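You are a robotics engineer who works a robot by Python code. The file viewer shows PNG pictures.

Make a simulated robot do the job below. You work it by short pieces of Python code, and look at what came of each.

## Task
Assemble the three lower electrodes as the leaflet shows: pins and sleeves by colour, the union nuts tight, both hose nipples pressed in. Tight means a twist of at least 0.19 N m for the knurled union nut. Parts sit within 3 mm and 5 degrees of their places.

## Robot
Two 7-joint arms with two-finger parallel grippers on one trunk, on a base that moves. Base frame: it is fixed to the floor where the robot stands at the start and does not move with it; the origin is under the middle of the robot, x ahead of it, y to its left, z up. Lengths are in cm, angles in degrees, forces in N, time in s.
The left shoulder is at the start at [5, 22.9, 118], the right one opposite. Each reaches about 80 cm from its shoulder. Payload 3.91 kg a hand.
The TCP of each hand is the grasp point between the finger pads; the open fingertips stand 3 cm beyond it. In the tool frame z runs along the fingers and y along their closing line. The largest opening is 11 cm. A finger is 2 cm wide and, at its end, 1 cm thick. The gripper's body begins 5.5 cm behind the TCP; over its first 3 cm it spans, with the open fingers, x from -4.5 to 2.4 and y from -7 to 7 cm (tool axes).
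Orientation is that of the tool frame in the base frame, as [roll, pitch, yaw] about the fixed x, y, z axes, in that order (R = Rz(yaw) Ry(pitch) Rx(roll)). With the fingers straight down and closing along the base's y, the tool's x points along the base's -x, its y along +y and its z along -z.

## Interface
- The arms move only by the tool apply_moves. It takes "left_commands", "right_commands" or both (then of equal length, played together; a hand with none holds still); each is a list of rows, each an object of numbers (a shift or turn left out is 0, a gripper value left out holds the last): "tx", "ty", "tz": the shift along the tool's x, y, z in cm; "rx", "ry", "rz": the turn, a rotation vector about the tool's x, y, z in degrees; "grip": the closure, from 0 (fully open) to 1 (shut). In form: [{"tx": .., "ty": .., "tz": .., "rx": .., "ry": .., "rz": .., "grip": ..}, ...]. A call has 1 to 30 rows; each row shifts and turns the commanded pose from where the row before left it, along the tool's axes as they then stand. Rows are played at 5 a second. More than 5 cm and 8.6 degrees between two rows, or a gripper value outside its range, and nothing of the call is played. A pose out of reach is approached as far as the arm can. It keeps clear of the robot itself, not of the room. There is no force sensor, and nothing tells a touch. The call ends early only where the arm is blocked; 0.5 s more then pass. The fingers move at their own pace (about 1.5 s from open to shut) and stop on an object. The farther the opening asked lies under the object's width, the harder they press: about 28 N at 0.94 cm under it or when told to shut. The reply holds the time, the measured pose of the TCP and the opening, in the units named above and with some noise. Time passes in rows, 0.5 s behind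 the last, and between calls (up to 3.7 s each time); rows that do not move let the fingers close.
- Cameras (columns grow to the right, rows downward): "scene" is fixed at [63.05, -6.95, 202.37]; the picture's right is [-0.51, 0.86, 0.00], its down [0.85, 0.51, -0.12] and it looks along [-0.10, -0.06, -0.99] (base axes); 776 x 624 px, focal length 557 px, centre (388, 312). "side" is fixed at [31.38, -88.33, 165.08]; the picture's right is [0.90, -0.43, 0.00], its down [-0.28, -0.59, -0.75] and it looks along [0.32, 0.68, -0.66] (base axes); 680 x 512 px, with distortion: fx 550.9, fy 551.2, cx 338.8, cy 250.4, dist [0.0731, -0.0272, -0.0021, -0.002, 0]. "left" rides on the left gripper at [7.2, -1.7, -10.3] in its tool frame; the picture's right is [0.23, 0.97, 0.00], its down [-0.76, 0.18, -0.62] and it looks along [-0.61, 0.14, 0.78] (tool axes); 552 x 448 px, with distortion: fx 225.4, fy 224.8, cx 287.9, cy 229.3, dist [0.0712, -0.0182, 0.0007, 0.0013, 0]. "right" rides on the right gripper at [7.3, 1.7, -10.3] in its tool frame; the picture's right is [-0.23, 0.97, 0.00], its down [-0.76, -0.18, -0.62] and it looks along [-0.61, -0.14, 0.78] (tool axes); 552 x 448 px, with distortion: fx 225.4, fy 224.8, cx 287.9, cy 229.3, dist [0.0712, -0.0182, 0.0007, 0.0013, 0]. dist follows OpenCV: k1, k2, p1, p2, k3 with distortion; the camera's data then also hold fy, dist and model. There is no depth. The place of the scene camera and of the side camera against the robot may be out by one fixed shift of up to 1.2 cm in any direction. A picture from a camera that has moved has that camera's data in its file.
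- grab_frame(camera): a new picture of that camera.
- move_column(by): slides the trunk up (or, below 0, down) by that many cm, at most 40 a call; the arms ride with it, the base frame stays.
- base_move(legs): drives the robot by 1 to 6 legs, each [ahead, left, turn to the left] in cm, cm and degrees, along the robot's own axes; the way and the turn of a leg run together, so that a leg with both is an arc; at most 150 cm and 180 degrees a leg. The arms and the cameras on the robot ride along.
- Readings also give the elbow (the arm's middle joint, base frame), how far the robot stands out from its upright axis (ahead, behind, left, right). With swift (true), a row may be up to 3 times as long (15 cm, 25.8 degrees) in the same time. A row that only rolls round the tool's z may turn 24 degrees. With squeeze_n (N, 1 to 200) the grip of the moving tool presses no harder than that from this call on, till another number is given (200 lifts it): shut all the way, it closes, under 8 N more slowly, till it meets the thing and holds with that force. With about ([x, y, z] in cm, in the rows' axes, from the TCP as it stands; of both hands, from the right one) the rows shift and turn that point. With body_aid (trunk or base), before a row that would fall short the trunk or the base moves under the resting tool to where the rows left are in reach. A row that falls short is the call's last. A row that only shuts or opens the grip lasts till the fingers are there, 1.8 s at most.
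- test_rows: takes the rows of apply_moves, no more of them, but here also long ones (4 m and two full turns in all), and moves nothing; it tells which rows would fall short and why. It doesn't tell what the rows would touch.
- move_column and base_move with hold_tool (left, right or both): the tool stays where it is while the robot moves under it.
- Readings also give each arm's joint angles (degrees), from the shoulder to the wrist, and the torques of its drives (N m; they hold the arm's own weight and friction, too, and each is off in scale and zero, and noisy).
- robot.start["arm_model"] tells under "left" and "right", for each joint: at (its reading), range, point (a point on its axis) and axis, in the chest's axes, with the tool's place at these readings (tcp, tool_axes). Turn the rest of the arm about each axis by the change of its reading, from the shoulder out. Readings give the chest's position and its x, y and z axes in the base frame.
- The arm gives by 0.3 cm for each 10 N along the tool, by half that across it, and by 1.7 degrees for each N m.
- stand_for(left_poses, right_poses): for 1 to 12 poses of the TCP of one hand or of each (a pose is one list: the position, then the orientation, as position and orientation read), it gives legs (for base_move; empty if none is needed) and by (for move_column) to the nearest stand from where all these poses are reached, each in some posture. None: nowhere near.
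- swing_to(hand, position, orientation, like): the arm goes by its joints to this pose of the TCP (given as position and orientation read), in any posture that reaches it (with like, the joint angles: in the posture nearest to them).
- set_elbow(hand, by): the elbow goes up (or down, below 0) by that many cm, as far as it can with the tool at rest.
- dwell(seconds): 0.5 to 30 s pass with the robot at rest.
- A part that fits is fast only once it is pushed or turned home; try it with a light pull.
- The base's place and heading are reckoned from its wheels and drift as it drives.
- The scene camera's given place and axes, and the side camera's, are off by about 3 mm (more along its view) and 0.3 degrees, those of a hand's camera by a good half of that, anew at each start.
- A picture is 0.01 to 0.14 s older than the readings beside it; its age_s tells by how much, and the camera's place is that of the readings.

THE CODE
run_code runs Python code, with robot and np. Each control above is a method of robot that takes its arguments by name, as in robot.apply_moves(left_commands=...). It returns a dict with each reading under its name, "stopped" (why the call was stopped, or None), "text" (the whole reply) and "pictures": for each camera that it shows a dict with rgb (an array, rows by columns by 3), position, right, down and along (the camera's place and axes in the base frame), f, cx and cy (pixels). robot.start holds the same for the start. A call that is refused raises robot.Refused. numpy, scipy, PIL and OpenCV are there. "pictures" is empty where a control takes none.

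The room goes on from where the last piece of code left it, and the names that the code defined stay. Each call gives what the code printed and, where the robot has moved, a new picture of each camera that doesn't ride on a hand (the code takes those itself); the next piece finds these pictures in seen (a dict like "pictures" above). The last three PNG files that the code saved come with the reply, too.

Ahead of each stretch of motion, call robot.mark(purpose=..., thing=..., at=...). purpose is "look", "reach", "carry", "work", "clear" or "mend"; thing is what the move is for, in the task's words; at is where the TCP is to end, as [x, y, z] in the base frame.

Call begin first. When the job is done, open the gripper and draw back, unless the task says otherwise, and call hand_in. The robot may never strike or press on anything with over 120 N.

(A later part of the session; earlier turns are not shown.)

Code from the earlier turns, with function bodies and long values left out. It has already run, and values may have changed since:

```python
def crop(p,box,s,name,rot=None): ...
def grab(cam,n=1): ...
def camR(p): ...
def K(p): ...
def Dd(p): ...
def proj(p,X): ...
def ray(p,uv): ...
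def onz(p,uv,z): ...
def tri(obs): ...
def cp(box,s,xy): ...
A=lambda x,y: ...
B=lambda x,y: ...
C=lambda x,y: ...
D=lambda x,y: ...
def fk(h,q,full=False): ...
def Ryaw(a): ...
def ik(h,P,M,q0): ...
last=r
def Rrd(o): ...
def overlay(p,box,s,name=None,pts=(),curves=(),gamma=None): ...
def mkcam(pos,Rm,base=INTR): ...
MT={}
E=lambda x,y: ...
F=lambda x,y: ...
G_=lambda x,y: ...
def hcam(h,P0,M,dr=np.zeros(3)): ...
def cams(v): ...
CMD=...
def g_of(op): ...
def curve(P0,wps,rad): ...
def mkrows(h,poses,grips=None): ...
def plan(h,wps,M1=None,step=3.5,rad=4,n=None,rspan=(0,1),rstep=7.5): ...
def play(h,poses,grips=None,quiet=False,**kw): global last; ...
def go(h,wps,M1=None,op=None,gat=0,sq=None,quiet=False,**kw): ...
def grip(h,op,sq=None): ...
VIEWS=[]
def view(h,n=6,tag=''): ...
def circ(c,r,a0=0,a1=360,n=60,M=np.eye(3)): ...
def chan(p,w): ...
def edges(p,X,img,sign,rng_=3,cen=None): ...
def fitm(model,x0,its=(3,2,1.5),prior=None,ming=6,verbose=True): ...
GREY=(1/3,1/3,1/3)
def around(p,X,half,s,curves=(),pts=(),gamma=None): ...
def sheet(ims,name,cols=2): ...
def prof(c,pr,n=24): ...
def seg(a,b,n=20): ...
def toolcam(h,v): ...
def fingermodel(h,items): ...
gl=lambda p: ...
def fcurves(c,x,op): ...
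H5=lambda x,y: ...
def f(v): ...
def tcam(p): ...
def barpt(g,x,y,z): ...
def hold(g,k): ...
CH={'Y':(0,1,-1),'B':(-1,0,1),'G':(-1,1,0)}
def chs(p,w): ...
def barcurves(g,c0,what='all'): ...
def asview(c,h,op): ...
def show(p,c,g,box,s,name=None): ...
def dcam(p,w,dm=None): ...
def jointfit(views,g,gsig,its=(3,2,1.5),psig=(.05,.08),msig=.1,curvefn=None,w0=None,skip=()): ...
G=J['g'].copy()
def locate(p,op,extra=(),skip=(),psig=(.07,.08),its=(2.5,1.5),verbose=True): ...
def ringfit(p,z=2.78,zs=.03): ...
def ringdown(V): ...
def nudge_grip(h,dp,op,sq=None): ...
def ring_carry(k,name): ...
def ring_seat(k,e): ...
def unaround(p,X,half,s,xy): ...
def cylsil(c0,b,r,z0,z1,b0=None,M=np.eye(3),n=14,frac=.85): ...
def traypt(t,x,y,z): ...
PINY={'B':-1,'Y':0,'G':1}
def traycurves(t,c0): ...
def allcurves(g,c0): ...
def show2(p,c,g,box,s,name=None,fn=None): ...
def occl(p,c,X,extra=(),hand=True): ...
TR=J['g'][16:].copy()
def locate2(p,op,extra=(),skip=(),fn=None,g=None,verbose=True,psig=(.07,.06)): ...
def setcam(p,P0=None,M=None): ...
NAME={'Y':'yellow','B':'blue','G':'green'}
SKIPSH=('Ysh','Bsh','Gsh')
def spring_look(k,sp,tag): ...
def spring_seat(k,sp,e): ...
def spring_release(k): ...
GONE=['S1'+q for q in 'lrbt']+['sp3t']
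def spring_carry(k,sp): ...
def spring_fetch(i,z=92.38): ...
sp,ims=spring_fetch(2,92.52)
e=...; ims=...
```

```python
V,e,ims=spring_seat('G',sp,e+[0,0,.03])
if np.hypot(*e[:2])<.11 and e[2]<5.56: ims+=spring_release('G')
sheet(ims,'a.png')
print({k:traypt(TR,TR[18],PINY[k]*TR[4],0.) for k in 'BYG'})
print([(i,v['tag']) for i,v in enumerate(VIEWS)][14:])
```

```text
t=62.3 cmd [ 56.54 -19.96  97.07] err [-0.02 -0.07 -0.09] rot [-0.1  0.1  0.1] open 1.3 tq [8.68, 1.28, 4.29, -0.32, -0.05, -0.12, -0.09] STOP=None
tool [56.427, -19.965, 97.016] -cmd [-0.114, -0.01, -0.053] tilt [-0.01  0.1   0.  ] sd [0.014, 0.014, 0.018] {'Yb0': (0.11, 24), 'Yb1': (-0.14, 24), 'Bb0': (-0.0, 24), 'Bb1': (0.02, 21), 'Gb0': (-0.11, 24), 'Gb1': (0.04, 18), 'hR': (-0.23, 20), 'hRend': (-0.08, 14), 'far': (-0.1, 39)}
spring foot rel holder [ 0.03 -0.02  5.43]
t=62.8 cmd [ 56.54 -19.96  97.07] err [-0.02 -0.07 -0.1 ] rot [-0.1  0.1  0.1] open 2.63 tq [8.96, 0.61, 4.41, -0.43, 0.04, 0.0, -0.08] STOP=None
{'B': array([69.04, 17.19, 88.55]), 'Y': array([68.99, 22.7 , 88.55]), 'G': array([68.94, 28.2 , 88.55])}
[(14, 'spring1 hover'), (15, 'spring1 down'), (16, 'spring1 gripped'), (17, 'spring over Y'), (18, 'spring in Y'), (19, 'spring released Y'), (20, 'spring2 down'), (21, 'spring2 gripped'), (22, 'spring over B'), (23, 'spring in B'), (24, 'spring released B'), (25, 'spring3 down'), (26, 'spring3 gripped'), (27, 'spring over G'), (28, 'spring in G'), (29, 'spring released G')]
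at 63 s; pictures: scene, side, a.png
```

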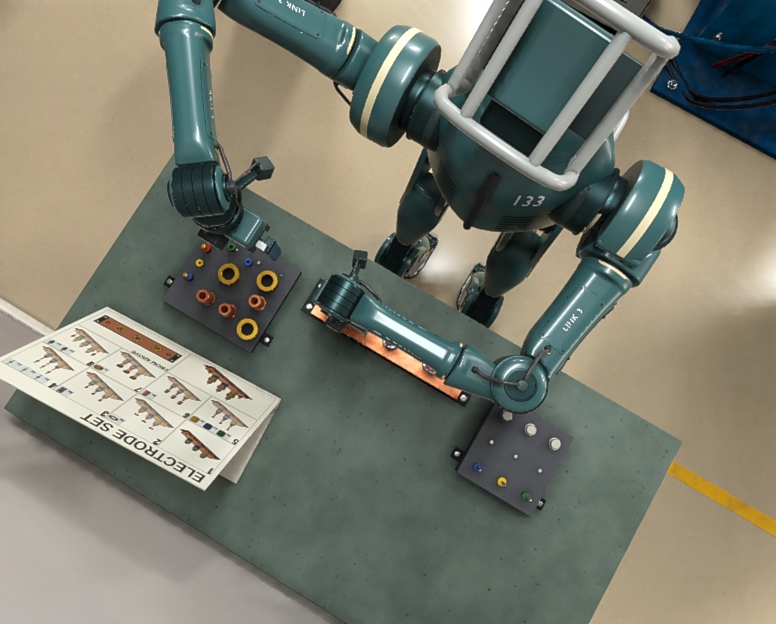

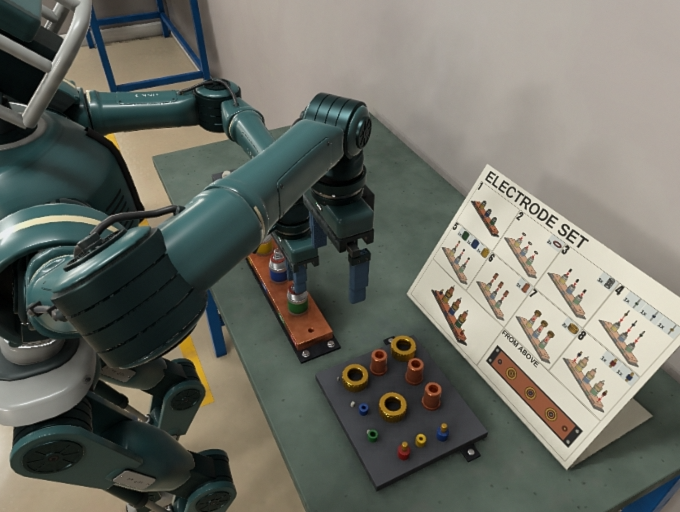

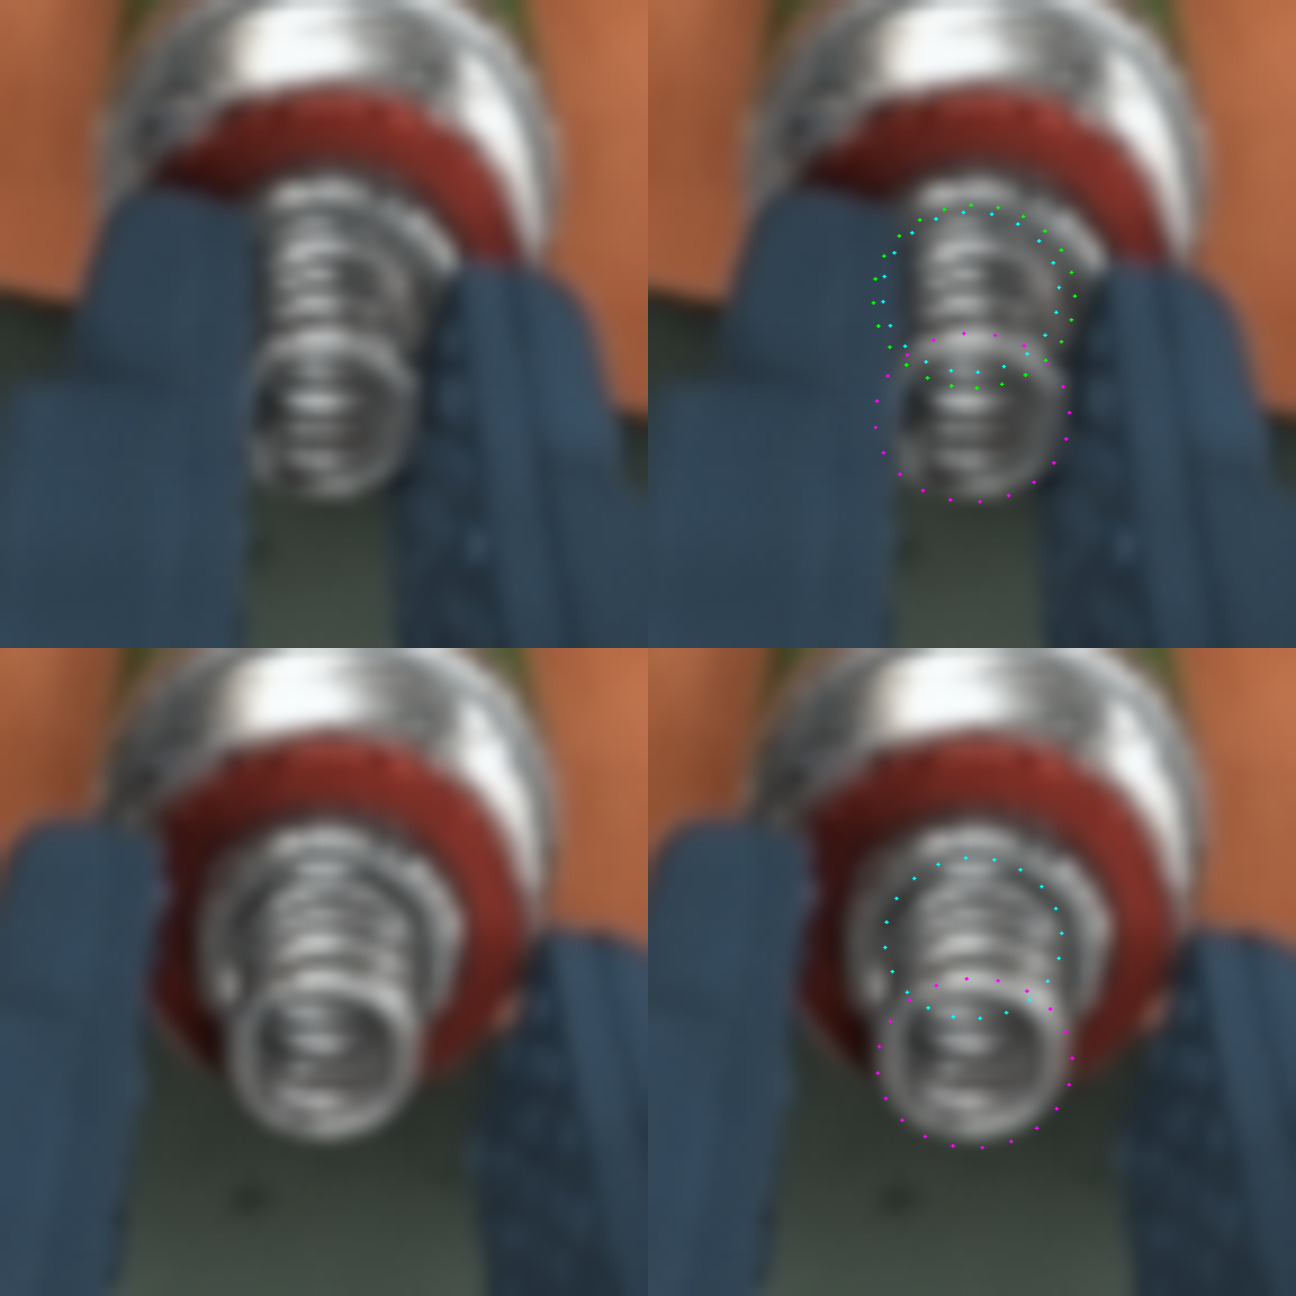

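```python
pb=traypt(TR,TR[18],TR[4],0.); robot.mark(purpose='reach',thing='green pin',at=[pb[0],pb[1],91.5])
P=CMD['left'][0]; go('left',[[P[0],P[1],101],[pb[0]+.03,pb[1],100],[pb[0]+.03,pb[1],93.3]],rad=3.5,step=4)
V=locate2(view('left',8,'pinG hover'),2.6,skip=GONE); VPG=V
crop(V,(60,0,400,270),4.5,'a.png')
```

```text
t=67.2 cmd [68.97 28.2  93.3 ] err [-0.1   0.   -0.35] rot [-0.1  0.1  0.1] open 2.63 tq [8.43, 3.32, 4.28, -0.13, -0.07, -0.03, -0.04] STOP=None
tool [68.849, 28.267, 93.096] -cmd [-0.125, 0.068, -0.204] tilt [-0.07  0.08  0.04] sd [0.011, 0.009, 0.019] {'sp1t': 0.06, 'sp2t': -0.34, 'CBl': 0.18, 'CBr': 0.41, 'CBb': -0.23, 'CBt': -0.2, 'CYl': 0.04, 'CYr': -0.04, 'CYb': -0.25, 'CYt': -0.51, 'CGl': -0.01, 'CGr': -0.32, 'CGb': -0.25, 'CGt': -0.29}
at 67 s; pictures: scene, side, a.png
```

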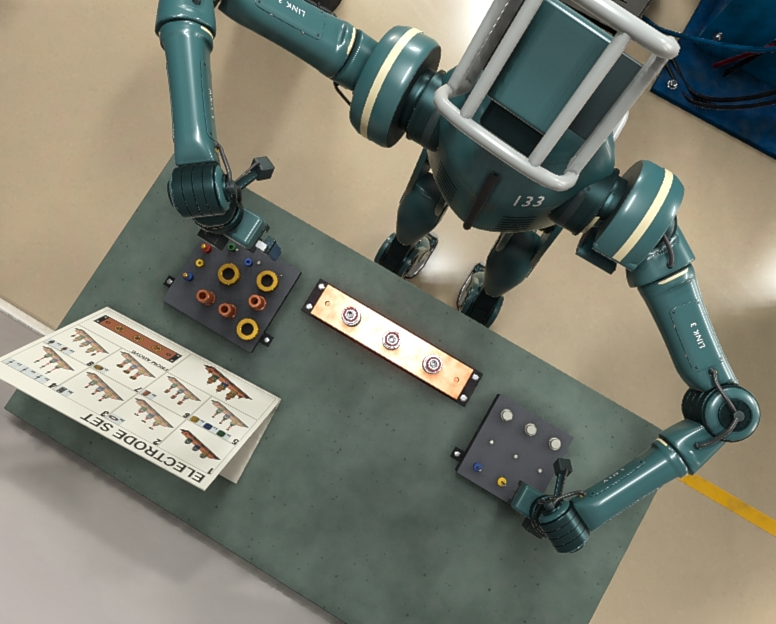

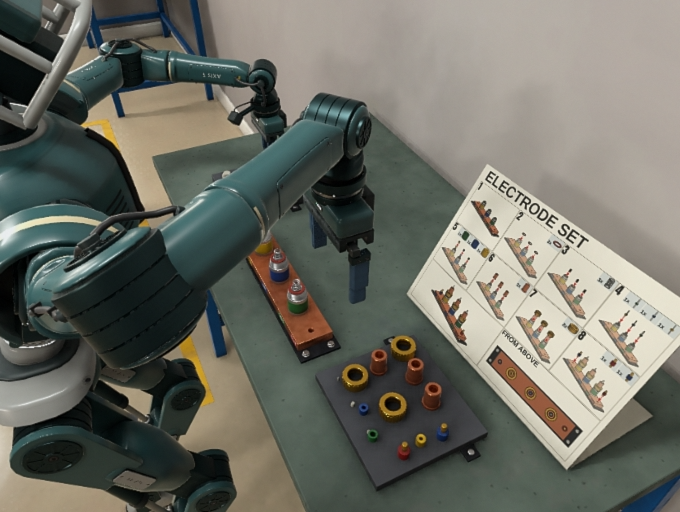

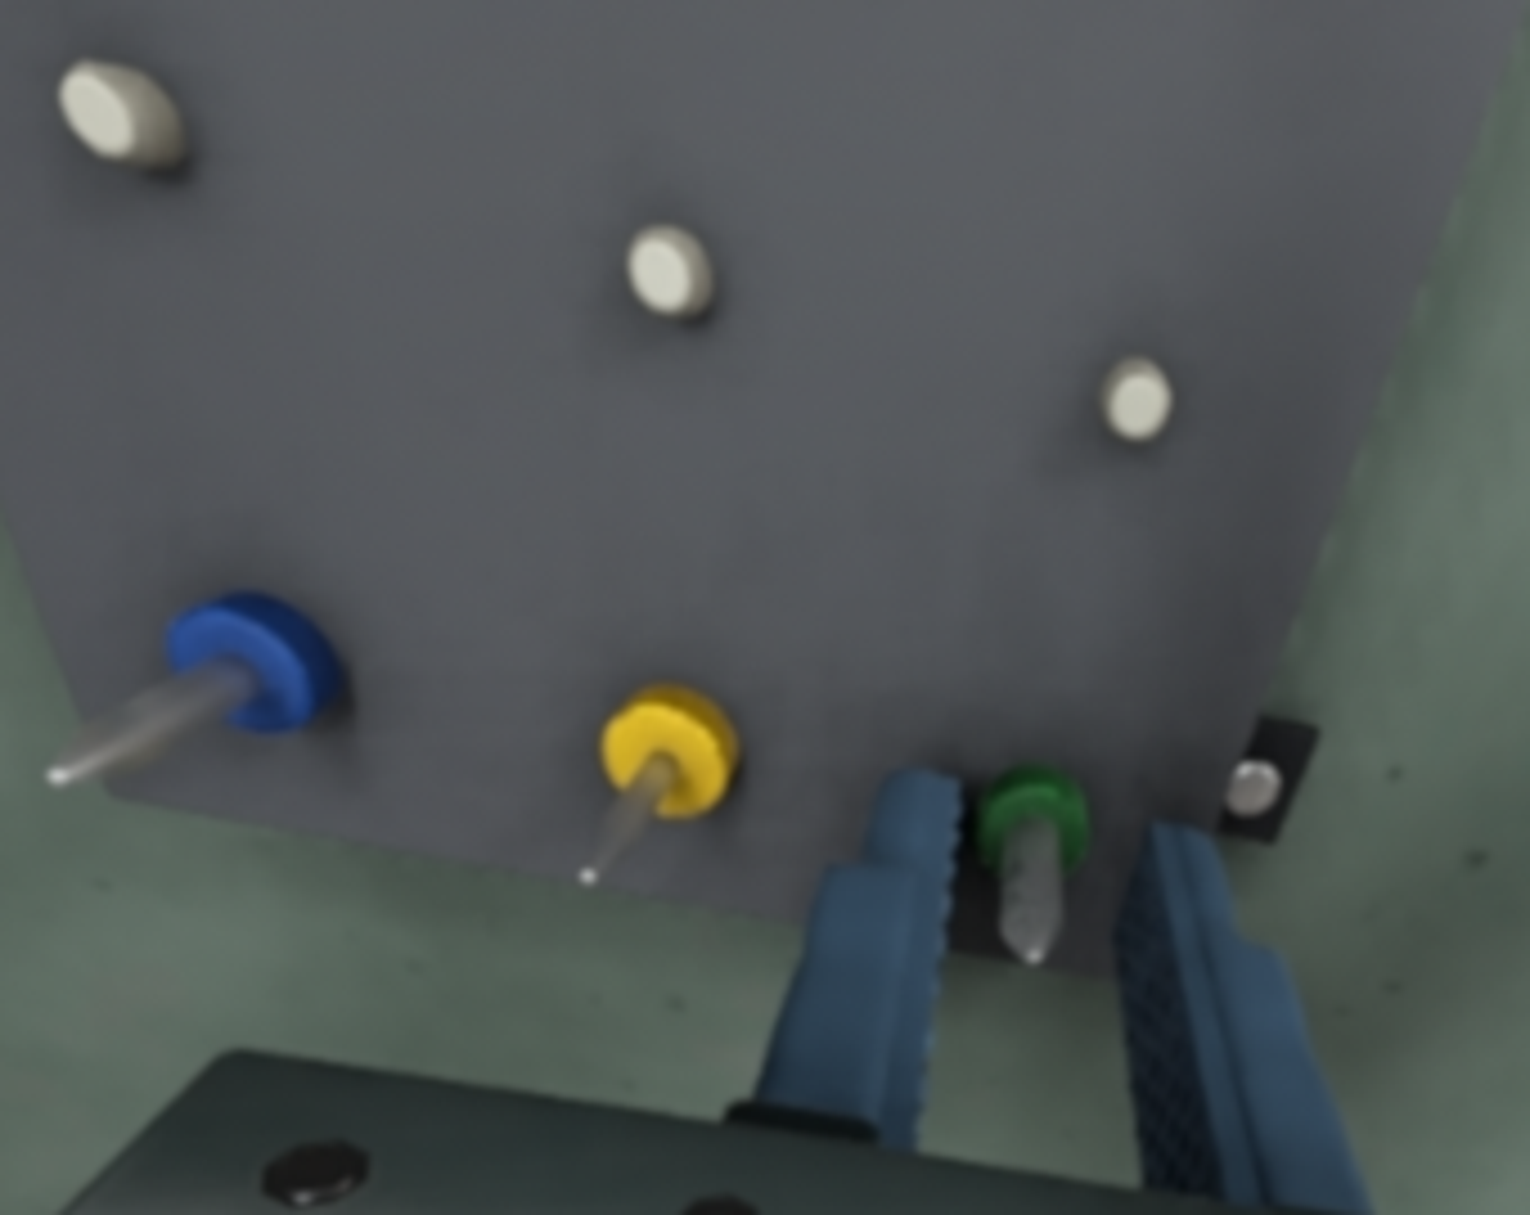

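```python
# t: tx,ty,tz(top of tray),yaw,pitch,pegr,pegz,sx,spr,spz, farx, y-, y+, cr, c0,c1, 3x pin(x,y)
UN=['tx','ty','tz','yaw','tp','pegr','pegz','sx','spr','spz','farx','ym','yp','cr','c0','c1','Bx','By','Yx','Yy','Gx','Gy']
u0=np.array([TR[0],TR[1],88.31,TR[3],5.5,.872,1.5,6.1,.35,.85,14.8,-8.4,8.4,.85,.1,.95,69.04,17.19,68.99,22.7,68.94,28.2])
def tray2(t,c0):
    out=[]
    for i in(-1,0,1):
        b=traypt(t,0,i*t[4],t[6]); out.append(('peg%d'%(i+2),circ(b,t[5],n=36),(0,.5,.5),-1,b))
        b=traypt(t,t[7],i*t[4],0.); s_=cylsil(c0,b,t[8],0,t[9],traypt(u0,6.1,i*5.5,0.),frac=.7)
        out.append(('sp%dt'%(i+2),s_['t'][0],GREY,-1,s_['t'][1]))
    cen=traypt(t,6.,0,0); GRN=(-.5,1,-.5)
    out.append(('tfar',traypt(t,t[10],np.linspace(-8,8,40),0.),GRN,1,cen))
    if c0[1]>14.6: out.append(('tym',traypt(t,np.linspace(-2.5,9,24),t[11],0.),GRN,1,cen))
    out.append(('typ',traypt(t,np.linspace(-2.5,9,24),t[12],0.),GRN,1,cen))
    for j,k in enumerate('BYG'):
        b=np.r_[t[16+2*j:18+2*j],t[2]]; s_=cylsil(c0,b,t[13],t[14],t[15],np.r_[u0[16+2*j:18+2*j],u0[2]])
        for q in'lrbt': out.append(('C%s%s'%(k,q),s_[q][0],CH[k],-1,s_[q][1]))
    return out
TV={}
for i,op,ex in((0,4.5,()),(3,2.95,[(0,0,1.75,2.4,3.1)]),(14,2.6,()),(15,2.6,()),(20,2.6,()),(25,2.6,()),(30,2.6,())):
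    v_=VIEWS[i]; v_['op']=op; v_['psig']=(.04,.06) if i!=3 else (.015,.03); v_['skip']=('sp3t',) if i<26 else (); TV[i]=v_
locate(VIEWS[3],2.95,[(0,0,1.75,2.4,3.1)],psig=(.04,.06)); VIEWS[3]['psig']=(.015,.03)
gs_=[.05,.05,.2,.005,.01,.05,.2,.1,.1,.2,.3,.3,.3,.1,.2,.2]+[.1]*6
J=jointfit(TV,u0,gs_,its=(4,2,1.5),curvefn=tray2,msig=.01)
print(dict(zip(UN,J['g'].round(3).tolist()))); print(J['sd'][:J['nf']].round(3).tolist())
for n in TV: print(n,J['w'][n][:3],np.degrees(J['w'][n][3:]),{k:v[0] for k,v in J['info'][n].items()})
show2(VPG,J['cams'][30],J['g'],(60,0,400,270),4.5,'a.png',fn=tray2)
c=J['cams'][30]
for k,xy,j in(('B',(57,775),0),('Y',(588,877),1),('G',(1033,957),2)):
    uv=cp((60,0),4.5,xy); b=J['g'][16+2*j:18+2*j]; zs=np.arange(91.5,93.5,.01); dd=np.linalg.norm(proj(c,np.c_[np.tile(b,(len(zs),1)),zs])-uv,axis=1); print(k,zs[dd.argmin()],dd.min())
```

```text
tool [56.206, -0.916, 97.421] -cmd [-0.094, -0.016, 0.021] tilt [0.06 0.04 0.12] sd [0.008, 0.008, 0.011] {'Yb0': (0.43, 24), 'Yb1': (0.31, 24), 'Bb0': (-0.32, 24), 'Bb1': (0.06, 21), 'Bsh': (0.03, 24), 'Gb0': (0.1, 24), 'Gb1': (-0.51, 17), 'hL': (0.19, 20), 'hLend': (0.45, 14), 'far': (-0.11, 32)}
{'tx': 57.198, 'ty': 22.585, 'tz': 88.33, 'yaw': 0.01, 'tp': 5.51, 'pegr': 0.859, 'pegz': 1.455, 'sx': 6.097, 'spr': 0.324, 'spz': 0.763, 'farx': 14.836, 'ym': -8.4, 'yp': 8.505, 'cr': 0.825, 'c0': 0.194, 'c1': 0.982, 'Bx': 69.048, 'By': 17.193, 'Yx': 68.989, 'Yy': 22.695, 'Gx': 68.948, 'Gy': 28.209}
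[0.014, 0.016, 0.043, 0.001, 0.007, 0.002, 0.039, 0.012, 0.009, 0.041, 0.046, 0.3, 0.035, 0.006, 0.045, 0.046, 0.025, 0.018, 0.026, 0.018, 0.026, 0.024]
0 [-0.01  0.   -0.01] [-0.   -0.    0.02] {'peg1': -0.19, 'sp1t': 0.19, 'peg2': -0.24, 'peg3': -0.27, 'typ': 0.03}
3 [-0.01  0.01  0.01] [0.03 0.01 0.02] {'peg1': -0.22, 'sp1t': 0.0, 'peg2': -0.3, 'sp2t': -0.08, 'typ': 0.1}
14 [ 0.03 -0.08 -0.02] [-0.02 -0.02  0.02] {'peg1': 0.19, 'sp1t': -0.03, 'peg2': -0.07, 'sp2t': -0.02, 'peg3': -0.12, 'typ': -0.04, 'CBr': -0.17, 'CBb': 0.2, 'CBt': -0.03, 'CGl': -0.21, 'CGr': -0.12, 'CGb': 0.07, 'CGt': 0.15}
15 [ 0.01 -0.   -0.  ] [-0.02 -0.01  0.03] {'peg1': 0.12, 'sp1t': 0.16, 'peg2': -0.03, 'sp2t': 0.03, 'peg3': 0.01, 'typ': -0.17, 'CBr': -0.05, 'CBb': -0.05, 'CBt': 0.18, 'CGl': 0.38, 'CGr': 0.43, 'CGb': 0.26, 'CGt': 0.32}
20 [ 0.01 -0.   -0.01] [-0. -0. -0.] {'peg1': 0.12, 'sp1t': -0.11, 'peg2': 0.14, 'sp2t': -0.07, 'peg3': -0.06, 'typ': 0.02, 'CBl': 0.18, 'CBb': 0.2, 'CBt': -0.15, 'CYl': -0.12, 'CYr': -0.31, 'CYb': -0.22, 'CYt': -0.05}
25 [ 0.02 -0.01 -0.02] [ 0.03  0.   -0.03] {'peg1': -0.07, 'sp1t': -0.11, 'peg2': 0.34, 'sp2t': -0.07, 'peg3': -0.15, 'typ': 0.11, 'CBb': 0.05, 'CGb': -0.4}
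30 [ 0.01 -0.01 -0.01] [-0.01  0.   -0.02] {'sp1t': 0.01, 'sp2t': -0.15, 'sp3t': 0.05, 'tfar': 0.0, 'CBl': 0.04, 'CBr': 0.18, 'CBb': -0.06, 'CBt': -0.07, 'CYl': -0.03, 'CYr': -0.22, 'CYb': -0.01, 'CYt': -0.21, 'CGr': -0.14, 'CGb': -0.0, 'CGt': 0.08}
B 92.58000000000055 0.4995343637003728
Y 92.60000000000056 0.010117567976157694
G 92.52000000000052 0.31005771275197336
at 67 s; pictures: a.png
```

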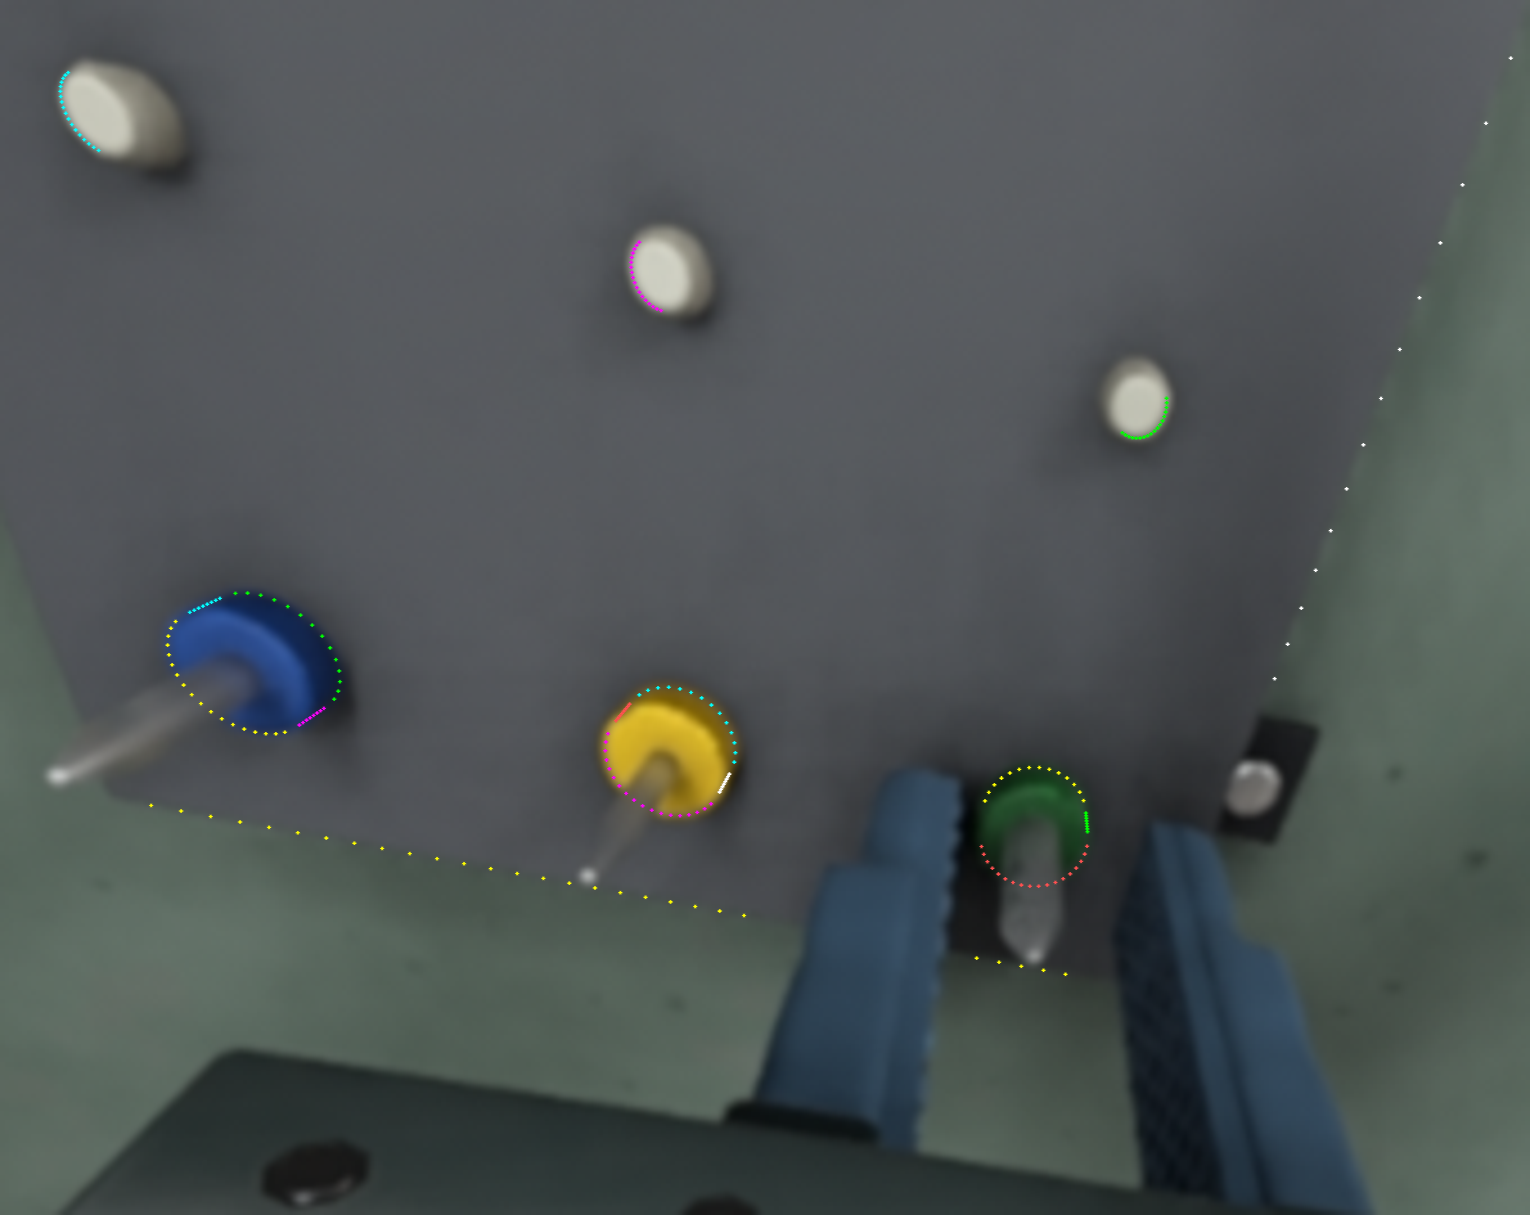

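```python
U=J['g'].copy(); u0=U.copy(); PGONE=[]
PIN={k:np.r_[U[16+2*j:18+2*j],U[2]] for j,k in enumerate('BYG')}
def pinfit(V,k,x0,zs=.02):
    "collar (foot centre) in the tool frame from its near-bottom arc and top arc"
    c=tcam(V); im=chs(V,CH[k])
    def m(x):
        Mu=np.diag([1.,-1,-1]); a=np.degrees(np.arctan2(MT['left'][1],MT['left'][0]))
        return [(c,circ(x[:3]-[0,0,U[14]],U[13],a-45,a+45,20),im,-1,x[:3]-[0,0,U[14]])]
    return fitm(m,x0,prior=lambda y:[(y[2]-x0[2])/zs,(y[1]-x0[1])/.05])[0]
def pin_grip(k):
    V=locate2(view('left',4,'pin down '+k),2.6,skip=PGONE,fn=tray2,g=U); e=V['M'].T@(PIN[k]-V['P']); print('collar in tool',e)
    ims=[around(V,PIN[k]+[0,0,1.5],36,6,gamma=.7)]
    if np.abs(e[:2]).max()>.25 or not 3.03<e[2]<3.3: return None,ims
    nudge_grip('left',[-e[0],e[1],0],0,sq=15) if np.abs(e[:2]).max()>.08 else grip('left',0,sq=15)
    PGONE.extend('C'+k+q for q in 'lrbt')
    V=locate2(view('left',6,'pin gripped '+k),1.6,extra=[(0,0,1,2,3.2)],skip=PGONE,fn=tray2,g=U); e=V['M'].T@(PIN[k]-V['P']); print('collar in tool',e)
    ims.append(around(V,PIN[k]+[0,0,1.5],36,6,gamma=.7)); x=pinfit(V,k,np.array([e[0],0,e[2]]))
    return x,ims
go('left',[[69.06,28.15,91.69]],step=1.)
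pn,ims=pin_grip('G'); sheet(ims,'a.png')
```

```text
t=68.2 cmd [69.06 28.15 91.69] err [-0.2   0.04 -0.13] rot [-0.1  0.1  0.1] open 2.63 tq [8.19, 2.57, 4.24, -0.53, -0.01, -0.03, -0.12] STOP=None
tool [68.967, 28.246, 91.522] -cmd [-0.093, 0.096, -0.168] tilt [-0.06  0.07  0.03] sd [0.009, 0.007, 0.016] {'sp1t': -0.08, 'sp2t': -0.09, 'sp3t': 0.12, 'CBl': 0.11, 'CBr': 0.26, 'CBb': -0.11, 'CBt': -0.07, 'CYl': 0.01, 'CYr': -0.22, 'CYb': -0.05, 'CYt': -0.15, 'CGl': -0.15, 'CGr': 0.13, 'CGb': -0.03, 'CGt': -0.05}
collar in tool [ 0.02 -0.03  3.19]
t=69.0 cmd [69.06 28.15 91.69] err [-0.2   0.03 -0.13] rot [-0.1  0.1  0.1] open 1.59 tq [8.58, 3.08, 4.29, -0.26, 0.02, 0.02, -0.09] STOP=None
tool [68.972, 28.228, 91.506] -cmd [-0.088, 0.078, -0.184] tilt [-0.07  0.07  0.02] sd [0.01, 0.009, 0.018] {'sp1t': -0.18, 'sp2t': -0.23, 'sp3t': 0.01, 'tfar': 0.08, 'CBl': 0.38, 'CBr': 0.19, 'CBb': -0.22, 'CBt': -0.05, 'CYl': -0.04, 'CYr': -0.14, 'CYb': 0.02, 'CYt': -0.23}
collar in tool [ 0.02 -0.02  3.18]
fit [0.03, -0.008, 3.175] sd [0.012, 0.017, 0.02] rms px 0.25 used [16]
at 69 s; pictures: scene, side, a.png
```

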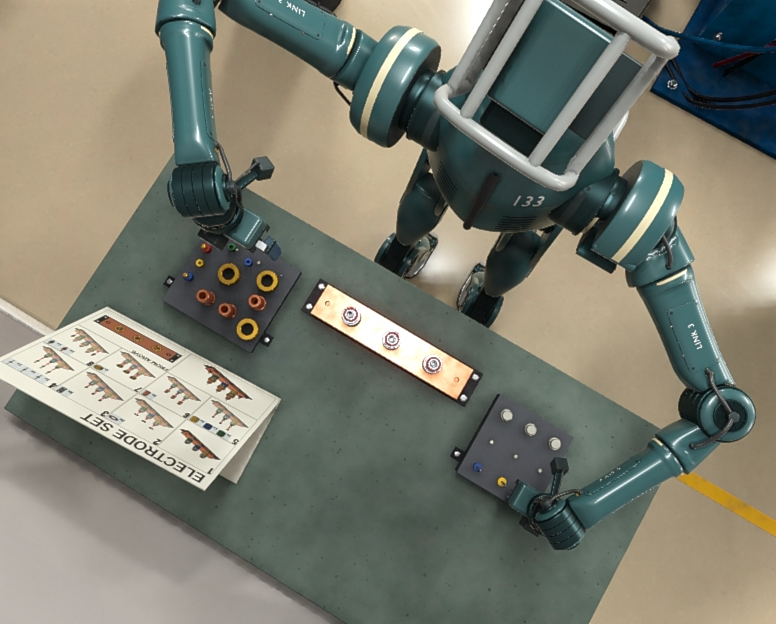

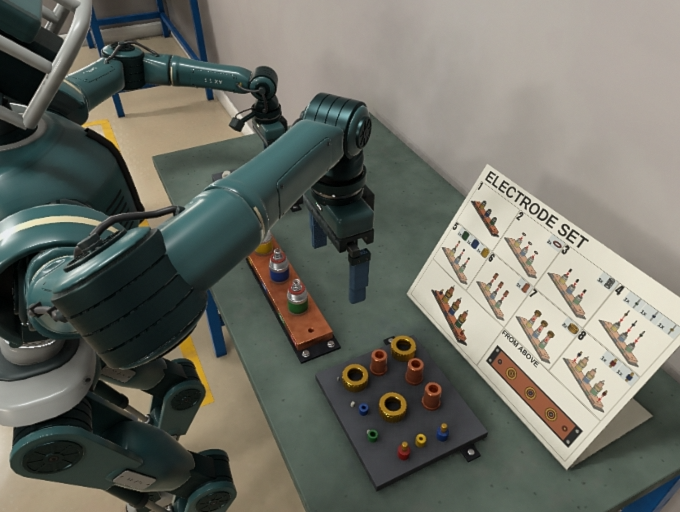

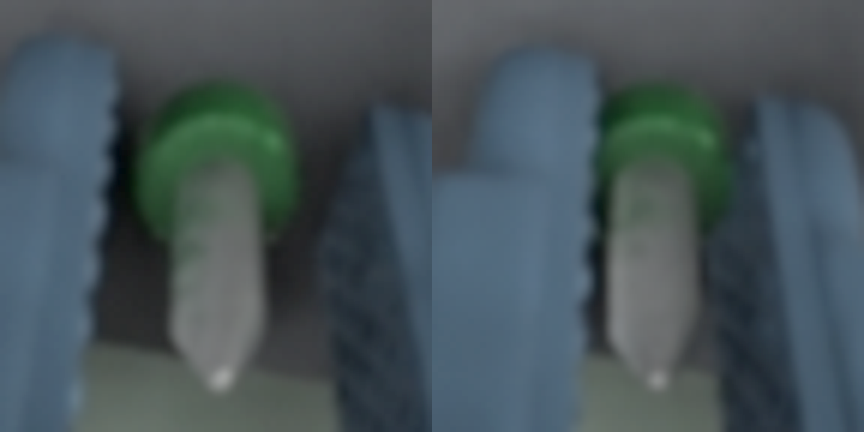

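```python
def pin_look(k,pn,tag,L=3.0):
    V=locate(view('left',8,tag),1.6,[(0,0,1,-1,3.3),(0,0,.5,3,6.3)],skip=SKIPSH); b=hold(G,k)
    x=pinfit(V,k,pn); w=lambda z:V['P']+V['M']@(x+[0,0,z])
    e=w(0)-b; print('collar foot rel holder',e,'tip',w(L)-b)
    cv=[circ(w(-.19),.825,n=20),circ(w(L),.3,n=12),circ(b+[0,0,5.45+2.11],.68,n=24),w(-4.22)[None]]
    return V,e,[around(V,b+[0,0,9],48,8,gamma=.7),around(V,b+[0,0,9],48,8,cv,gamma=.7)]
def pin_carry(k,pn,zh=98.8):
    b=hold(G,k); robot.mark(purpose='carry',thing='%s pin to the %s holder'%(NAME[k],NAME[k]),at=[b[0],b[1],95.05+pn[2]])
    P0=CMD['left'][0]; t=b[:2]+[pn[0]+.09,0.0]
    go('left',[P0+[0,0,12.3],[*t,104],[*t,zh+pn[2]]],rad=4,step=3.7)
    return pin_look(k,pn,'pin over '+k)
V,e,ims=pin_carry('G',pn,98.9); sheet(ims,'a.png'); crop(seen['side'],(255,230,335,320),10,'b.png') if 0 else None
S1=grab('side',6); crop(S1,(255,220,335,320),10,'b.png')
```

```text
t=74.1 cmd [ 56.49 -19.95 102.08] err [-0.14  0.08 -0.21] rot [-0.1  0.1  0.1] open 1.59 tq [9.04, 1.22, 4.56, -1.14, 0.08, 0.02, -0.13] STOP=None
tool [56.317, -19.878, 101.964] -cmd [-0.175, 0.071, -0.112] tilt [-0.02  0.15 -0.01] sd [0.02, 0.019, 0.023] {'Yb0': (0.21, 24), 'Yb1': (-0.01, 24), 'Bb0': (-0.25, 24), 'Bb1': (-0.14, 19), 'Gb0': (0.0, 24), 'Gb1': (0.05, 16), 'hLend': (0.31, 6), 'hR': (-0.11, 20), 'hRend': (-0.03, 14), 'far': (-0.17, 49)}
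fit [0.042, 0.019, 3.175] sd [0.011, 0.014, 0.02] rms px 0.15 used [18]
collar foot rel holder [-0.1   0.09 11.3 ] tip [-0.11  0.09  8.3 ]
at 74 s; pictures: scene, side, a.png, b.png
```

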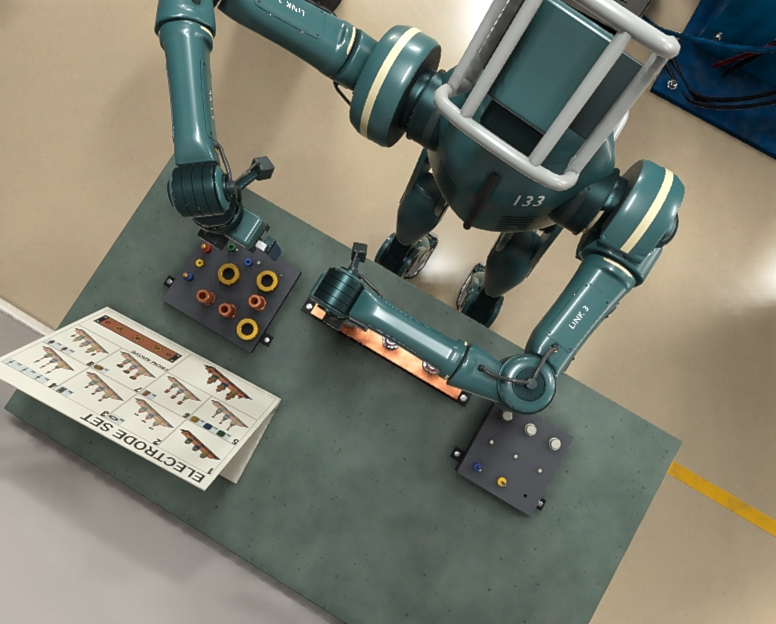

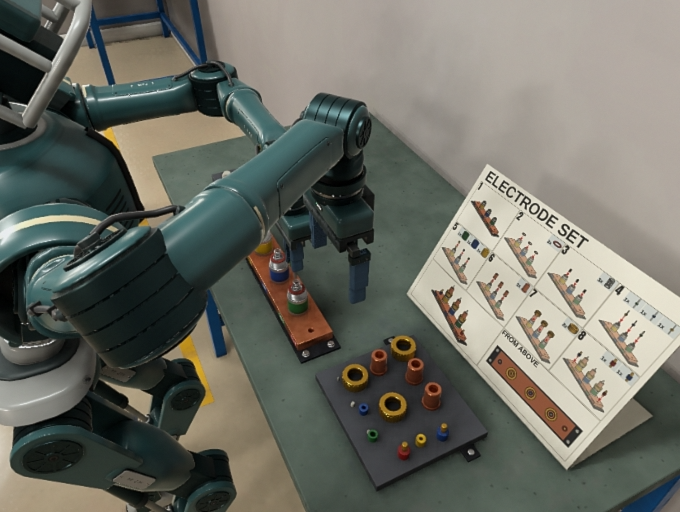

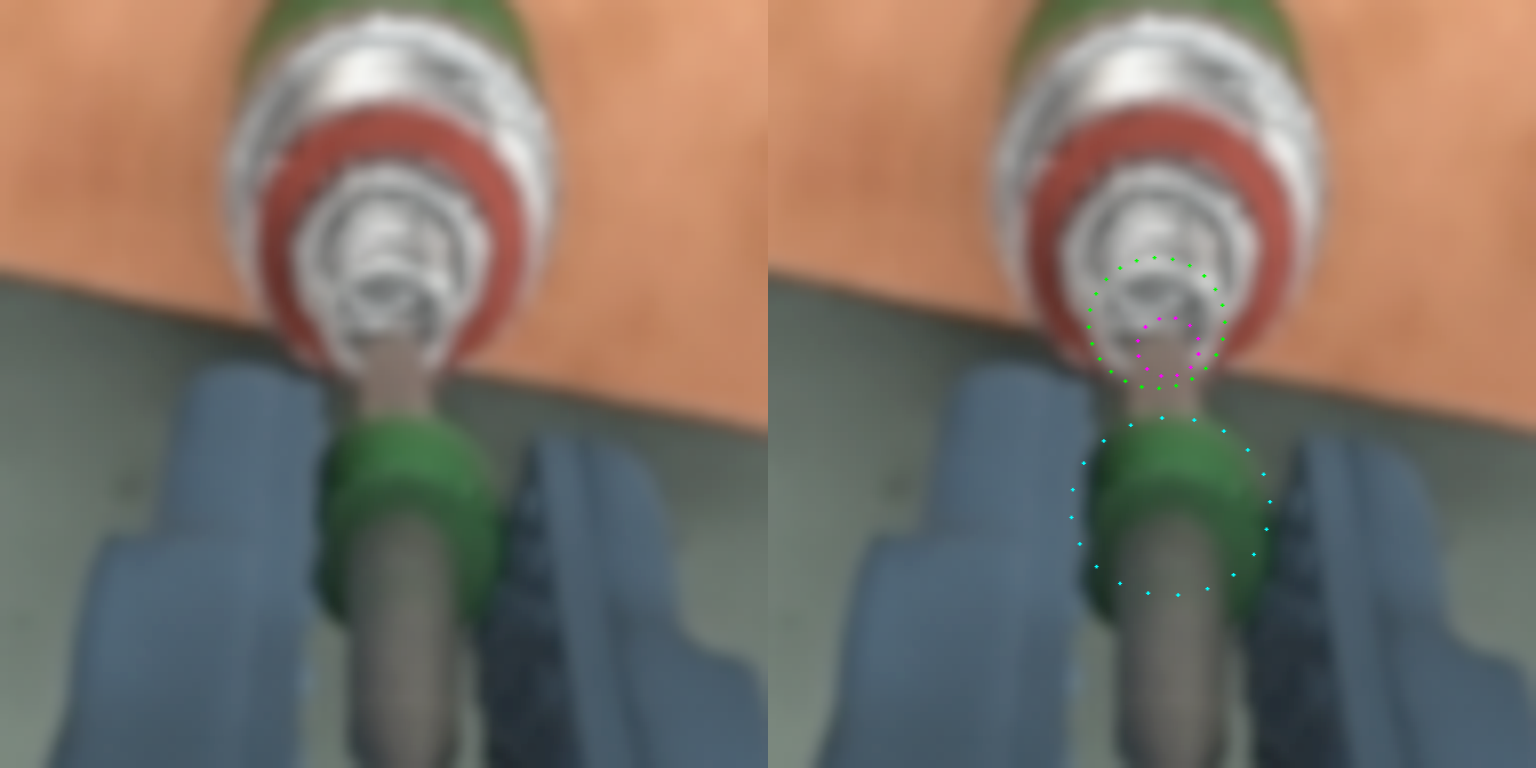

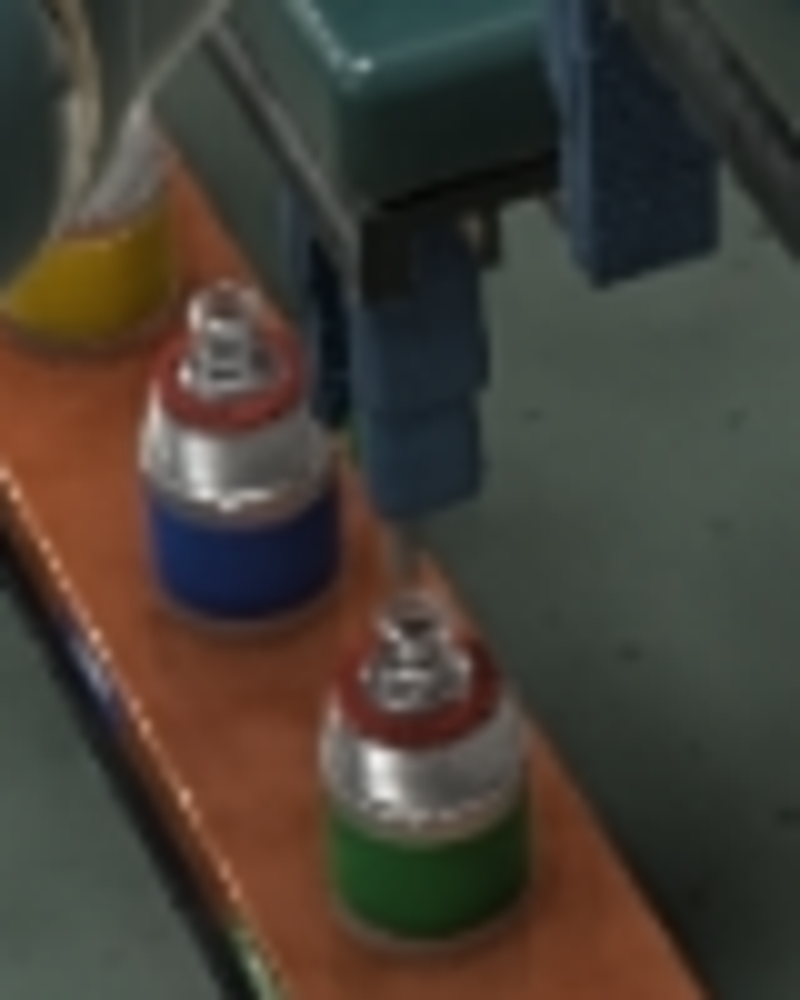

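```python
def pin_lower(k,pn,e,z,step=1.0):
    P=CMD['left'][0]; t=P-[e[0],e[1],0]; dz=e[2]-z
    go('left',[t-[0,0,min(.35,dz*.25)],t-[0,0,dz]],step=step,rad=.2)
    return pin_look(k,pn,'pin in '+k,2.8)
V,e,ims=pin_lower('G',pn,e,8.65); sheet(ims,'a.png')
```

```text
t=75.2 cmd [ 56.6  -20.04  99.42] err [-0.1   0.04 -0.1 ] rot [-0.1  0.1  0.1] open 1.59 tq [8.94, 1.65, 4.47, -0.52, -0.02, -0.04, -0.05] STOP=None
tool [56.378, -20.023, 99.267] -cmd [-0.218, 0.014, -0.153] tilt [-0.05  0.13 -0.02] sd [0.017, 0.017, 0.02] {'Yb0': (0.17, 24), 'Yb1': (-0.14, 24), 'Bb0': (-0.09, 24), 'Bb1': (-0.03, 21), 'Gb0': (-0.02, 24), 'Gb1': (0.09, 18), 'hR': (-0.17, 20), 'hRend': (-0.12, 14), 'far': (-0.1, 39)}
fit [0.031, 0.025, 3.176] sd [0.011, 0.015, 0.02] rms px 0.33 used [19]
collar foot rel holder [-0.03 -0.05  8.61] tip [-0.04 -0.05  5.81]
at 75 s; pictures: scene, side, a.png
```

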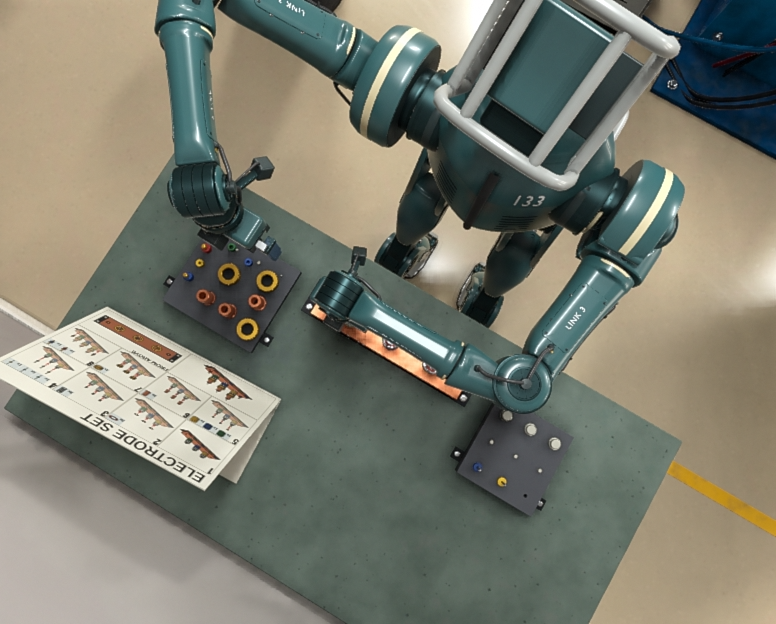

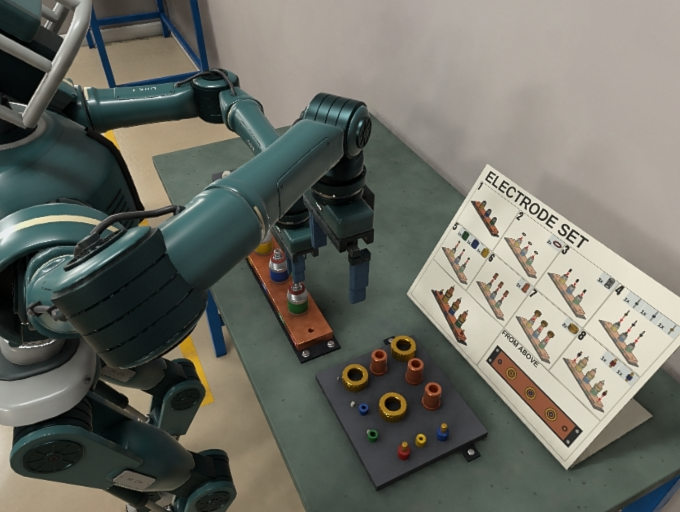

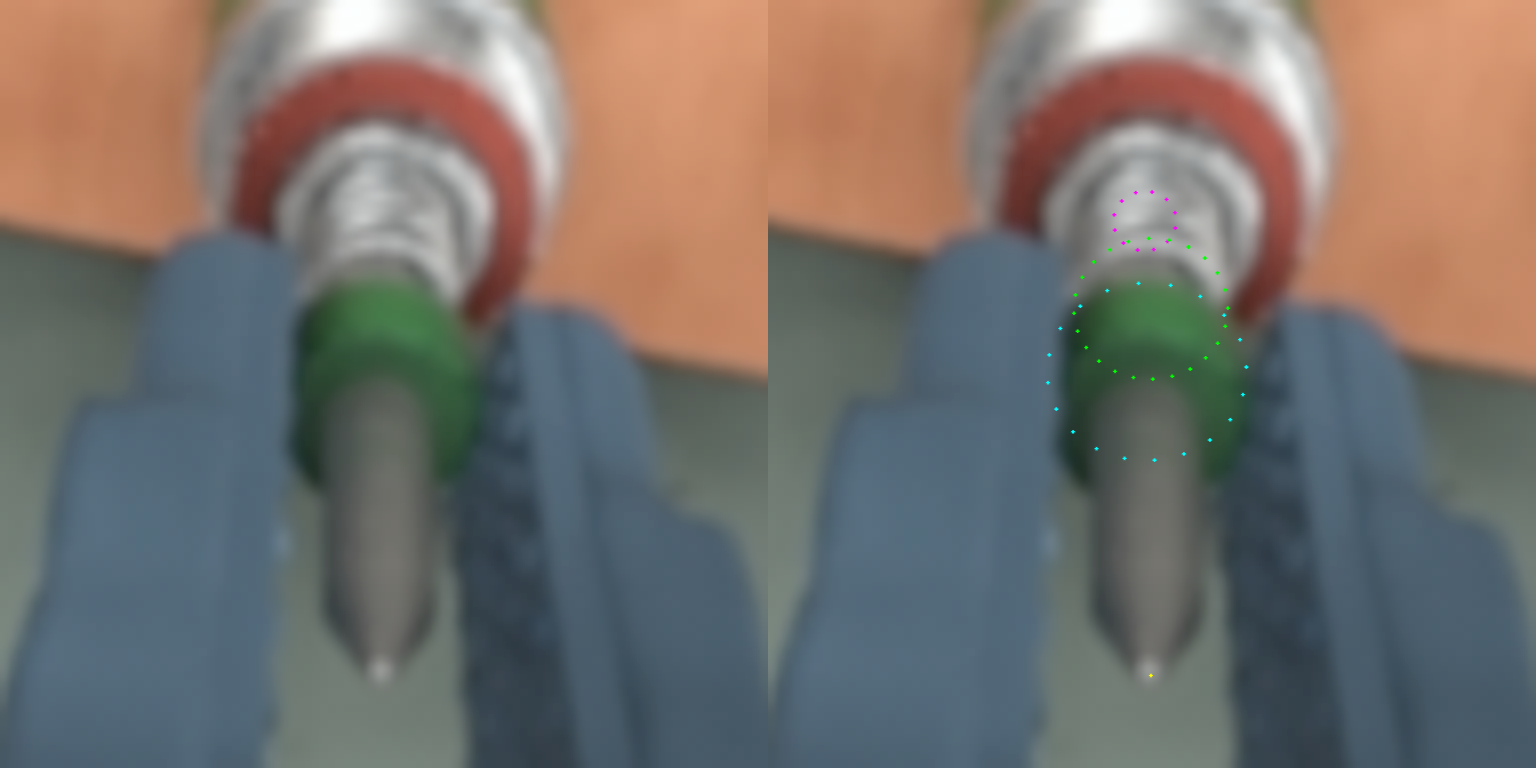

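```python
V,e,ims=pin_lower('G',pn,e+[-.01,0,0],7.56,step=.5); sheet(ims,'a.png')
```

```text
t=76.1 cmd [ 56.64 -19.98  98.37] err [-0.14  0.06 -0.14] rot [-0.1  0.1  0.1] open 1.59 tq [8.86, 1.77, 4.46, -0.48, -0.05, -0.05, -0.07] STOP=None
tool [56.454, -19.918, 98.234] -cmd [-0.184, 0.067, -0.139] tilt [-0.01  0.12 -0.02] sd [0.015, 0.016, 0.019] {'Yb0': (0.21, 24), 'Yb1': (-0.18, 24), 'Bb0': (-0.08, 24), 'Bb1': (0.04, 21), 'Gb0': (-0.1, 24), 'Gb1': (0.08, 18), 'hR': (-0.21, 20), 'hRend': (-0.15, 14), 'far': (-0.14, 38)}
fit [0.005, 0.001, 3.176] sd [0.011, 0.013, 0.02] rms px 0.17 used [18]
collar foot rel holder [0.07 0.03 7.57] tip [0.07 0.03 4.77]
at 76 s; pictures: scene, side, a.png
```

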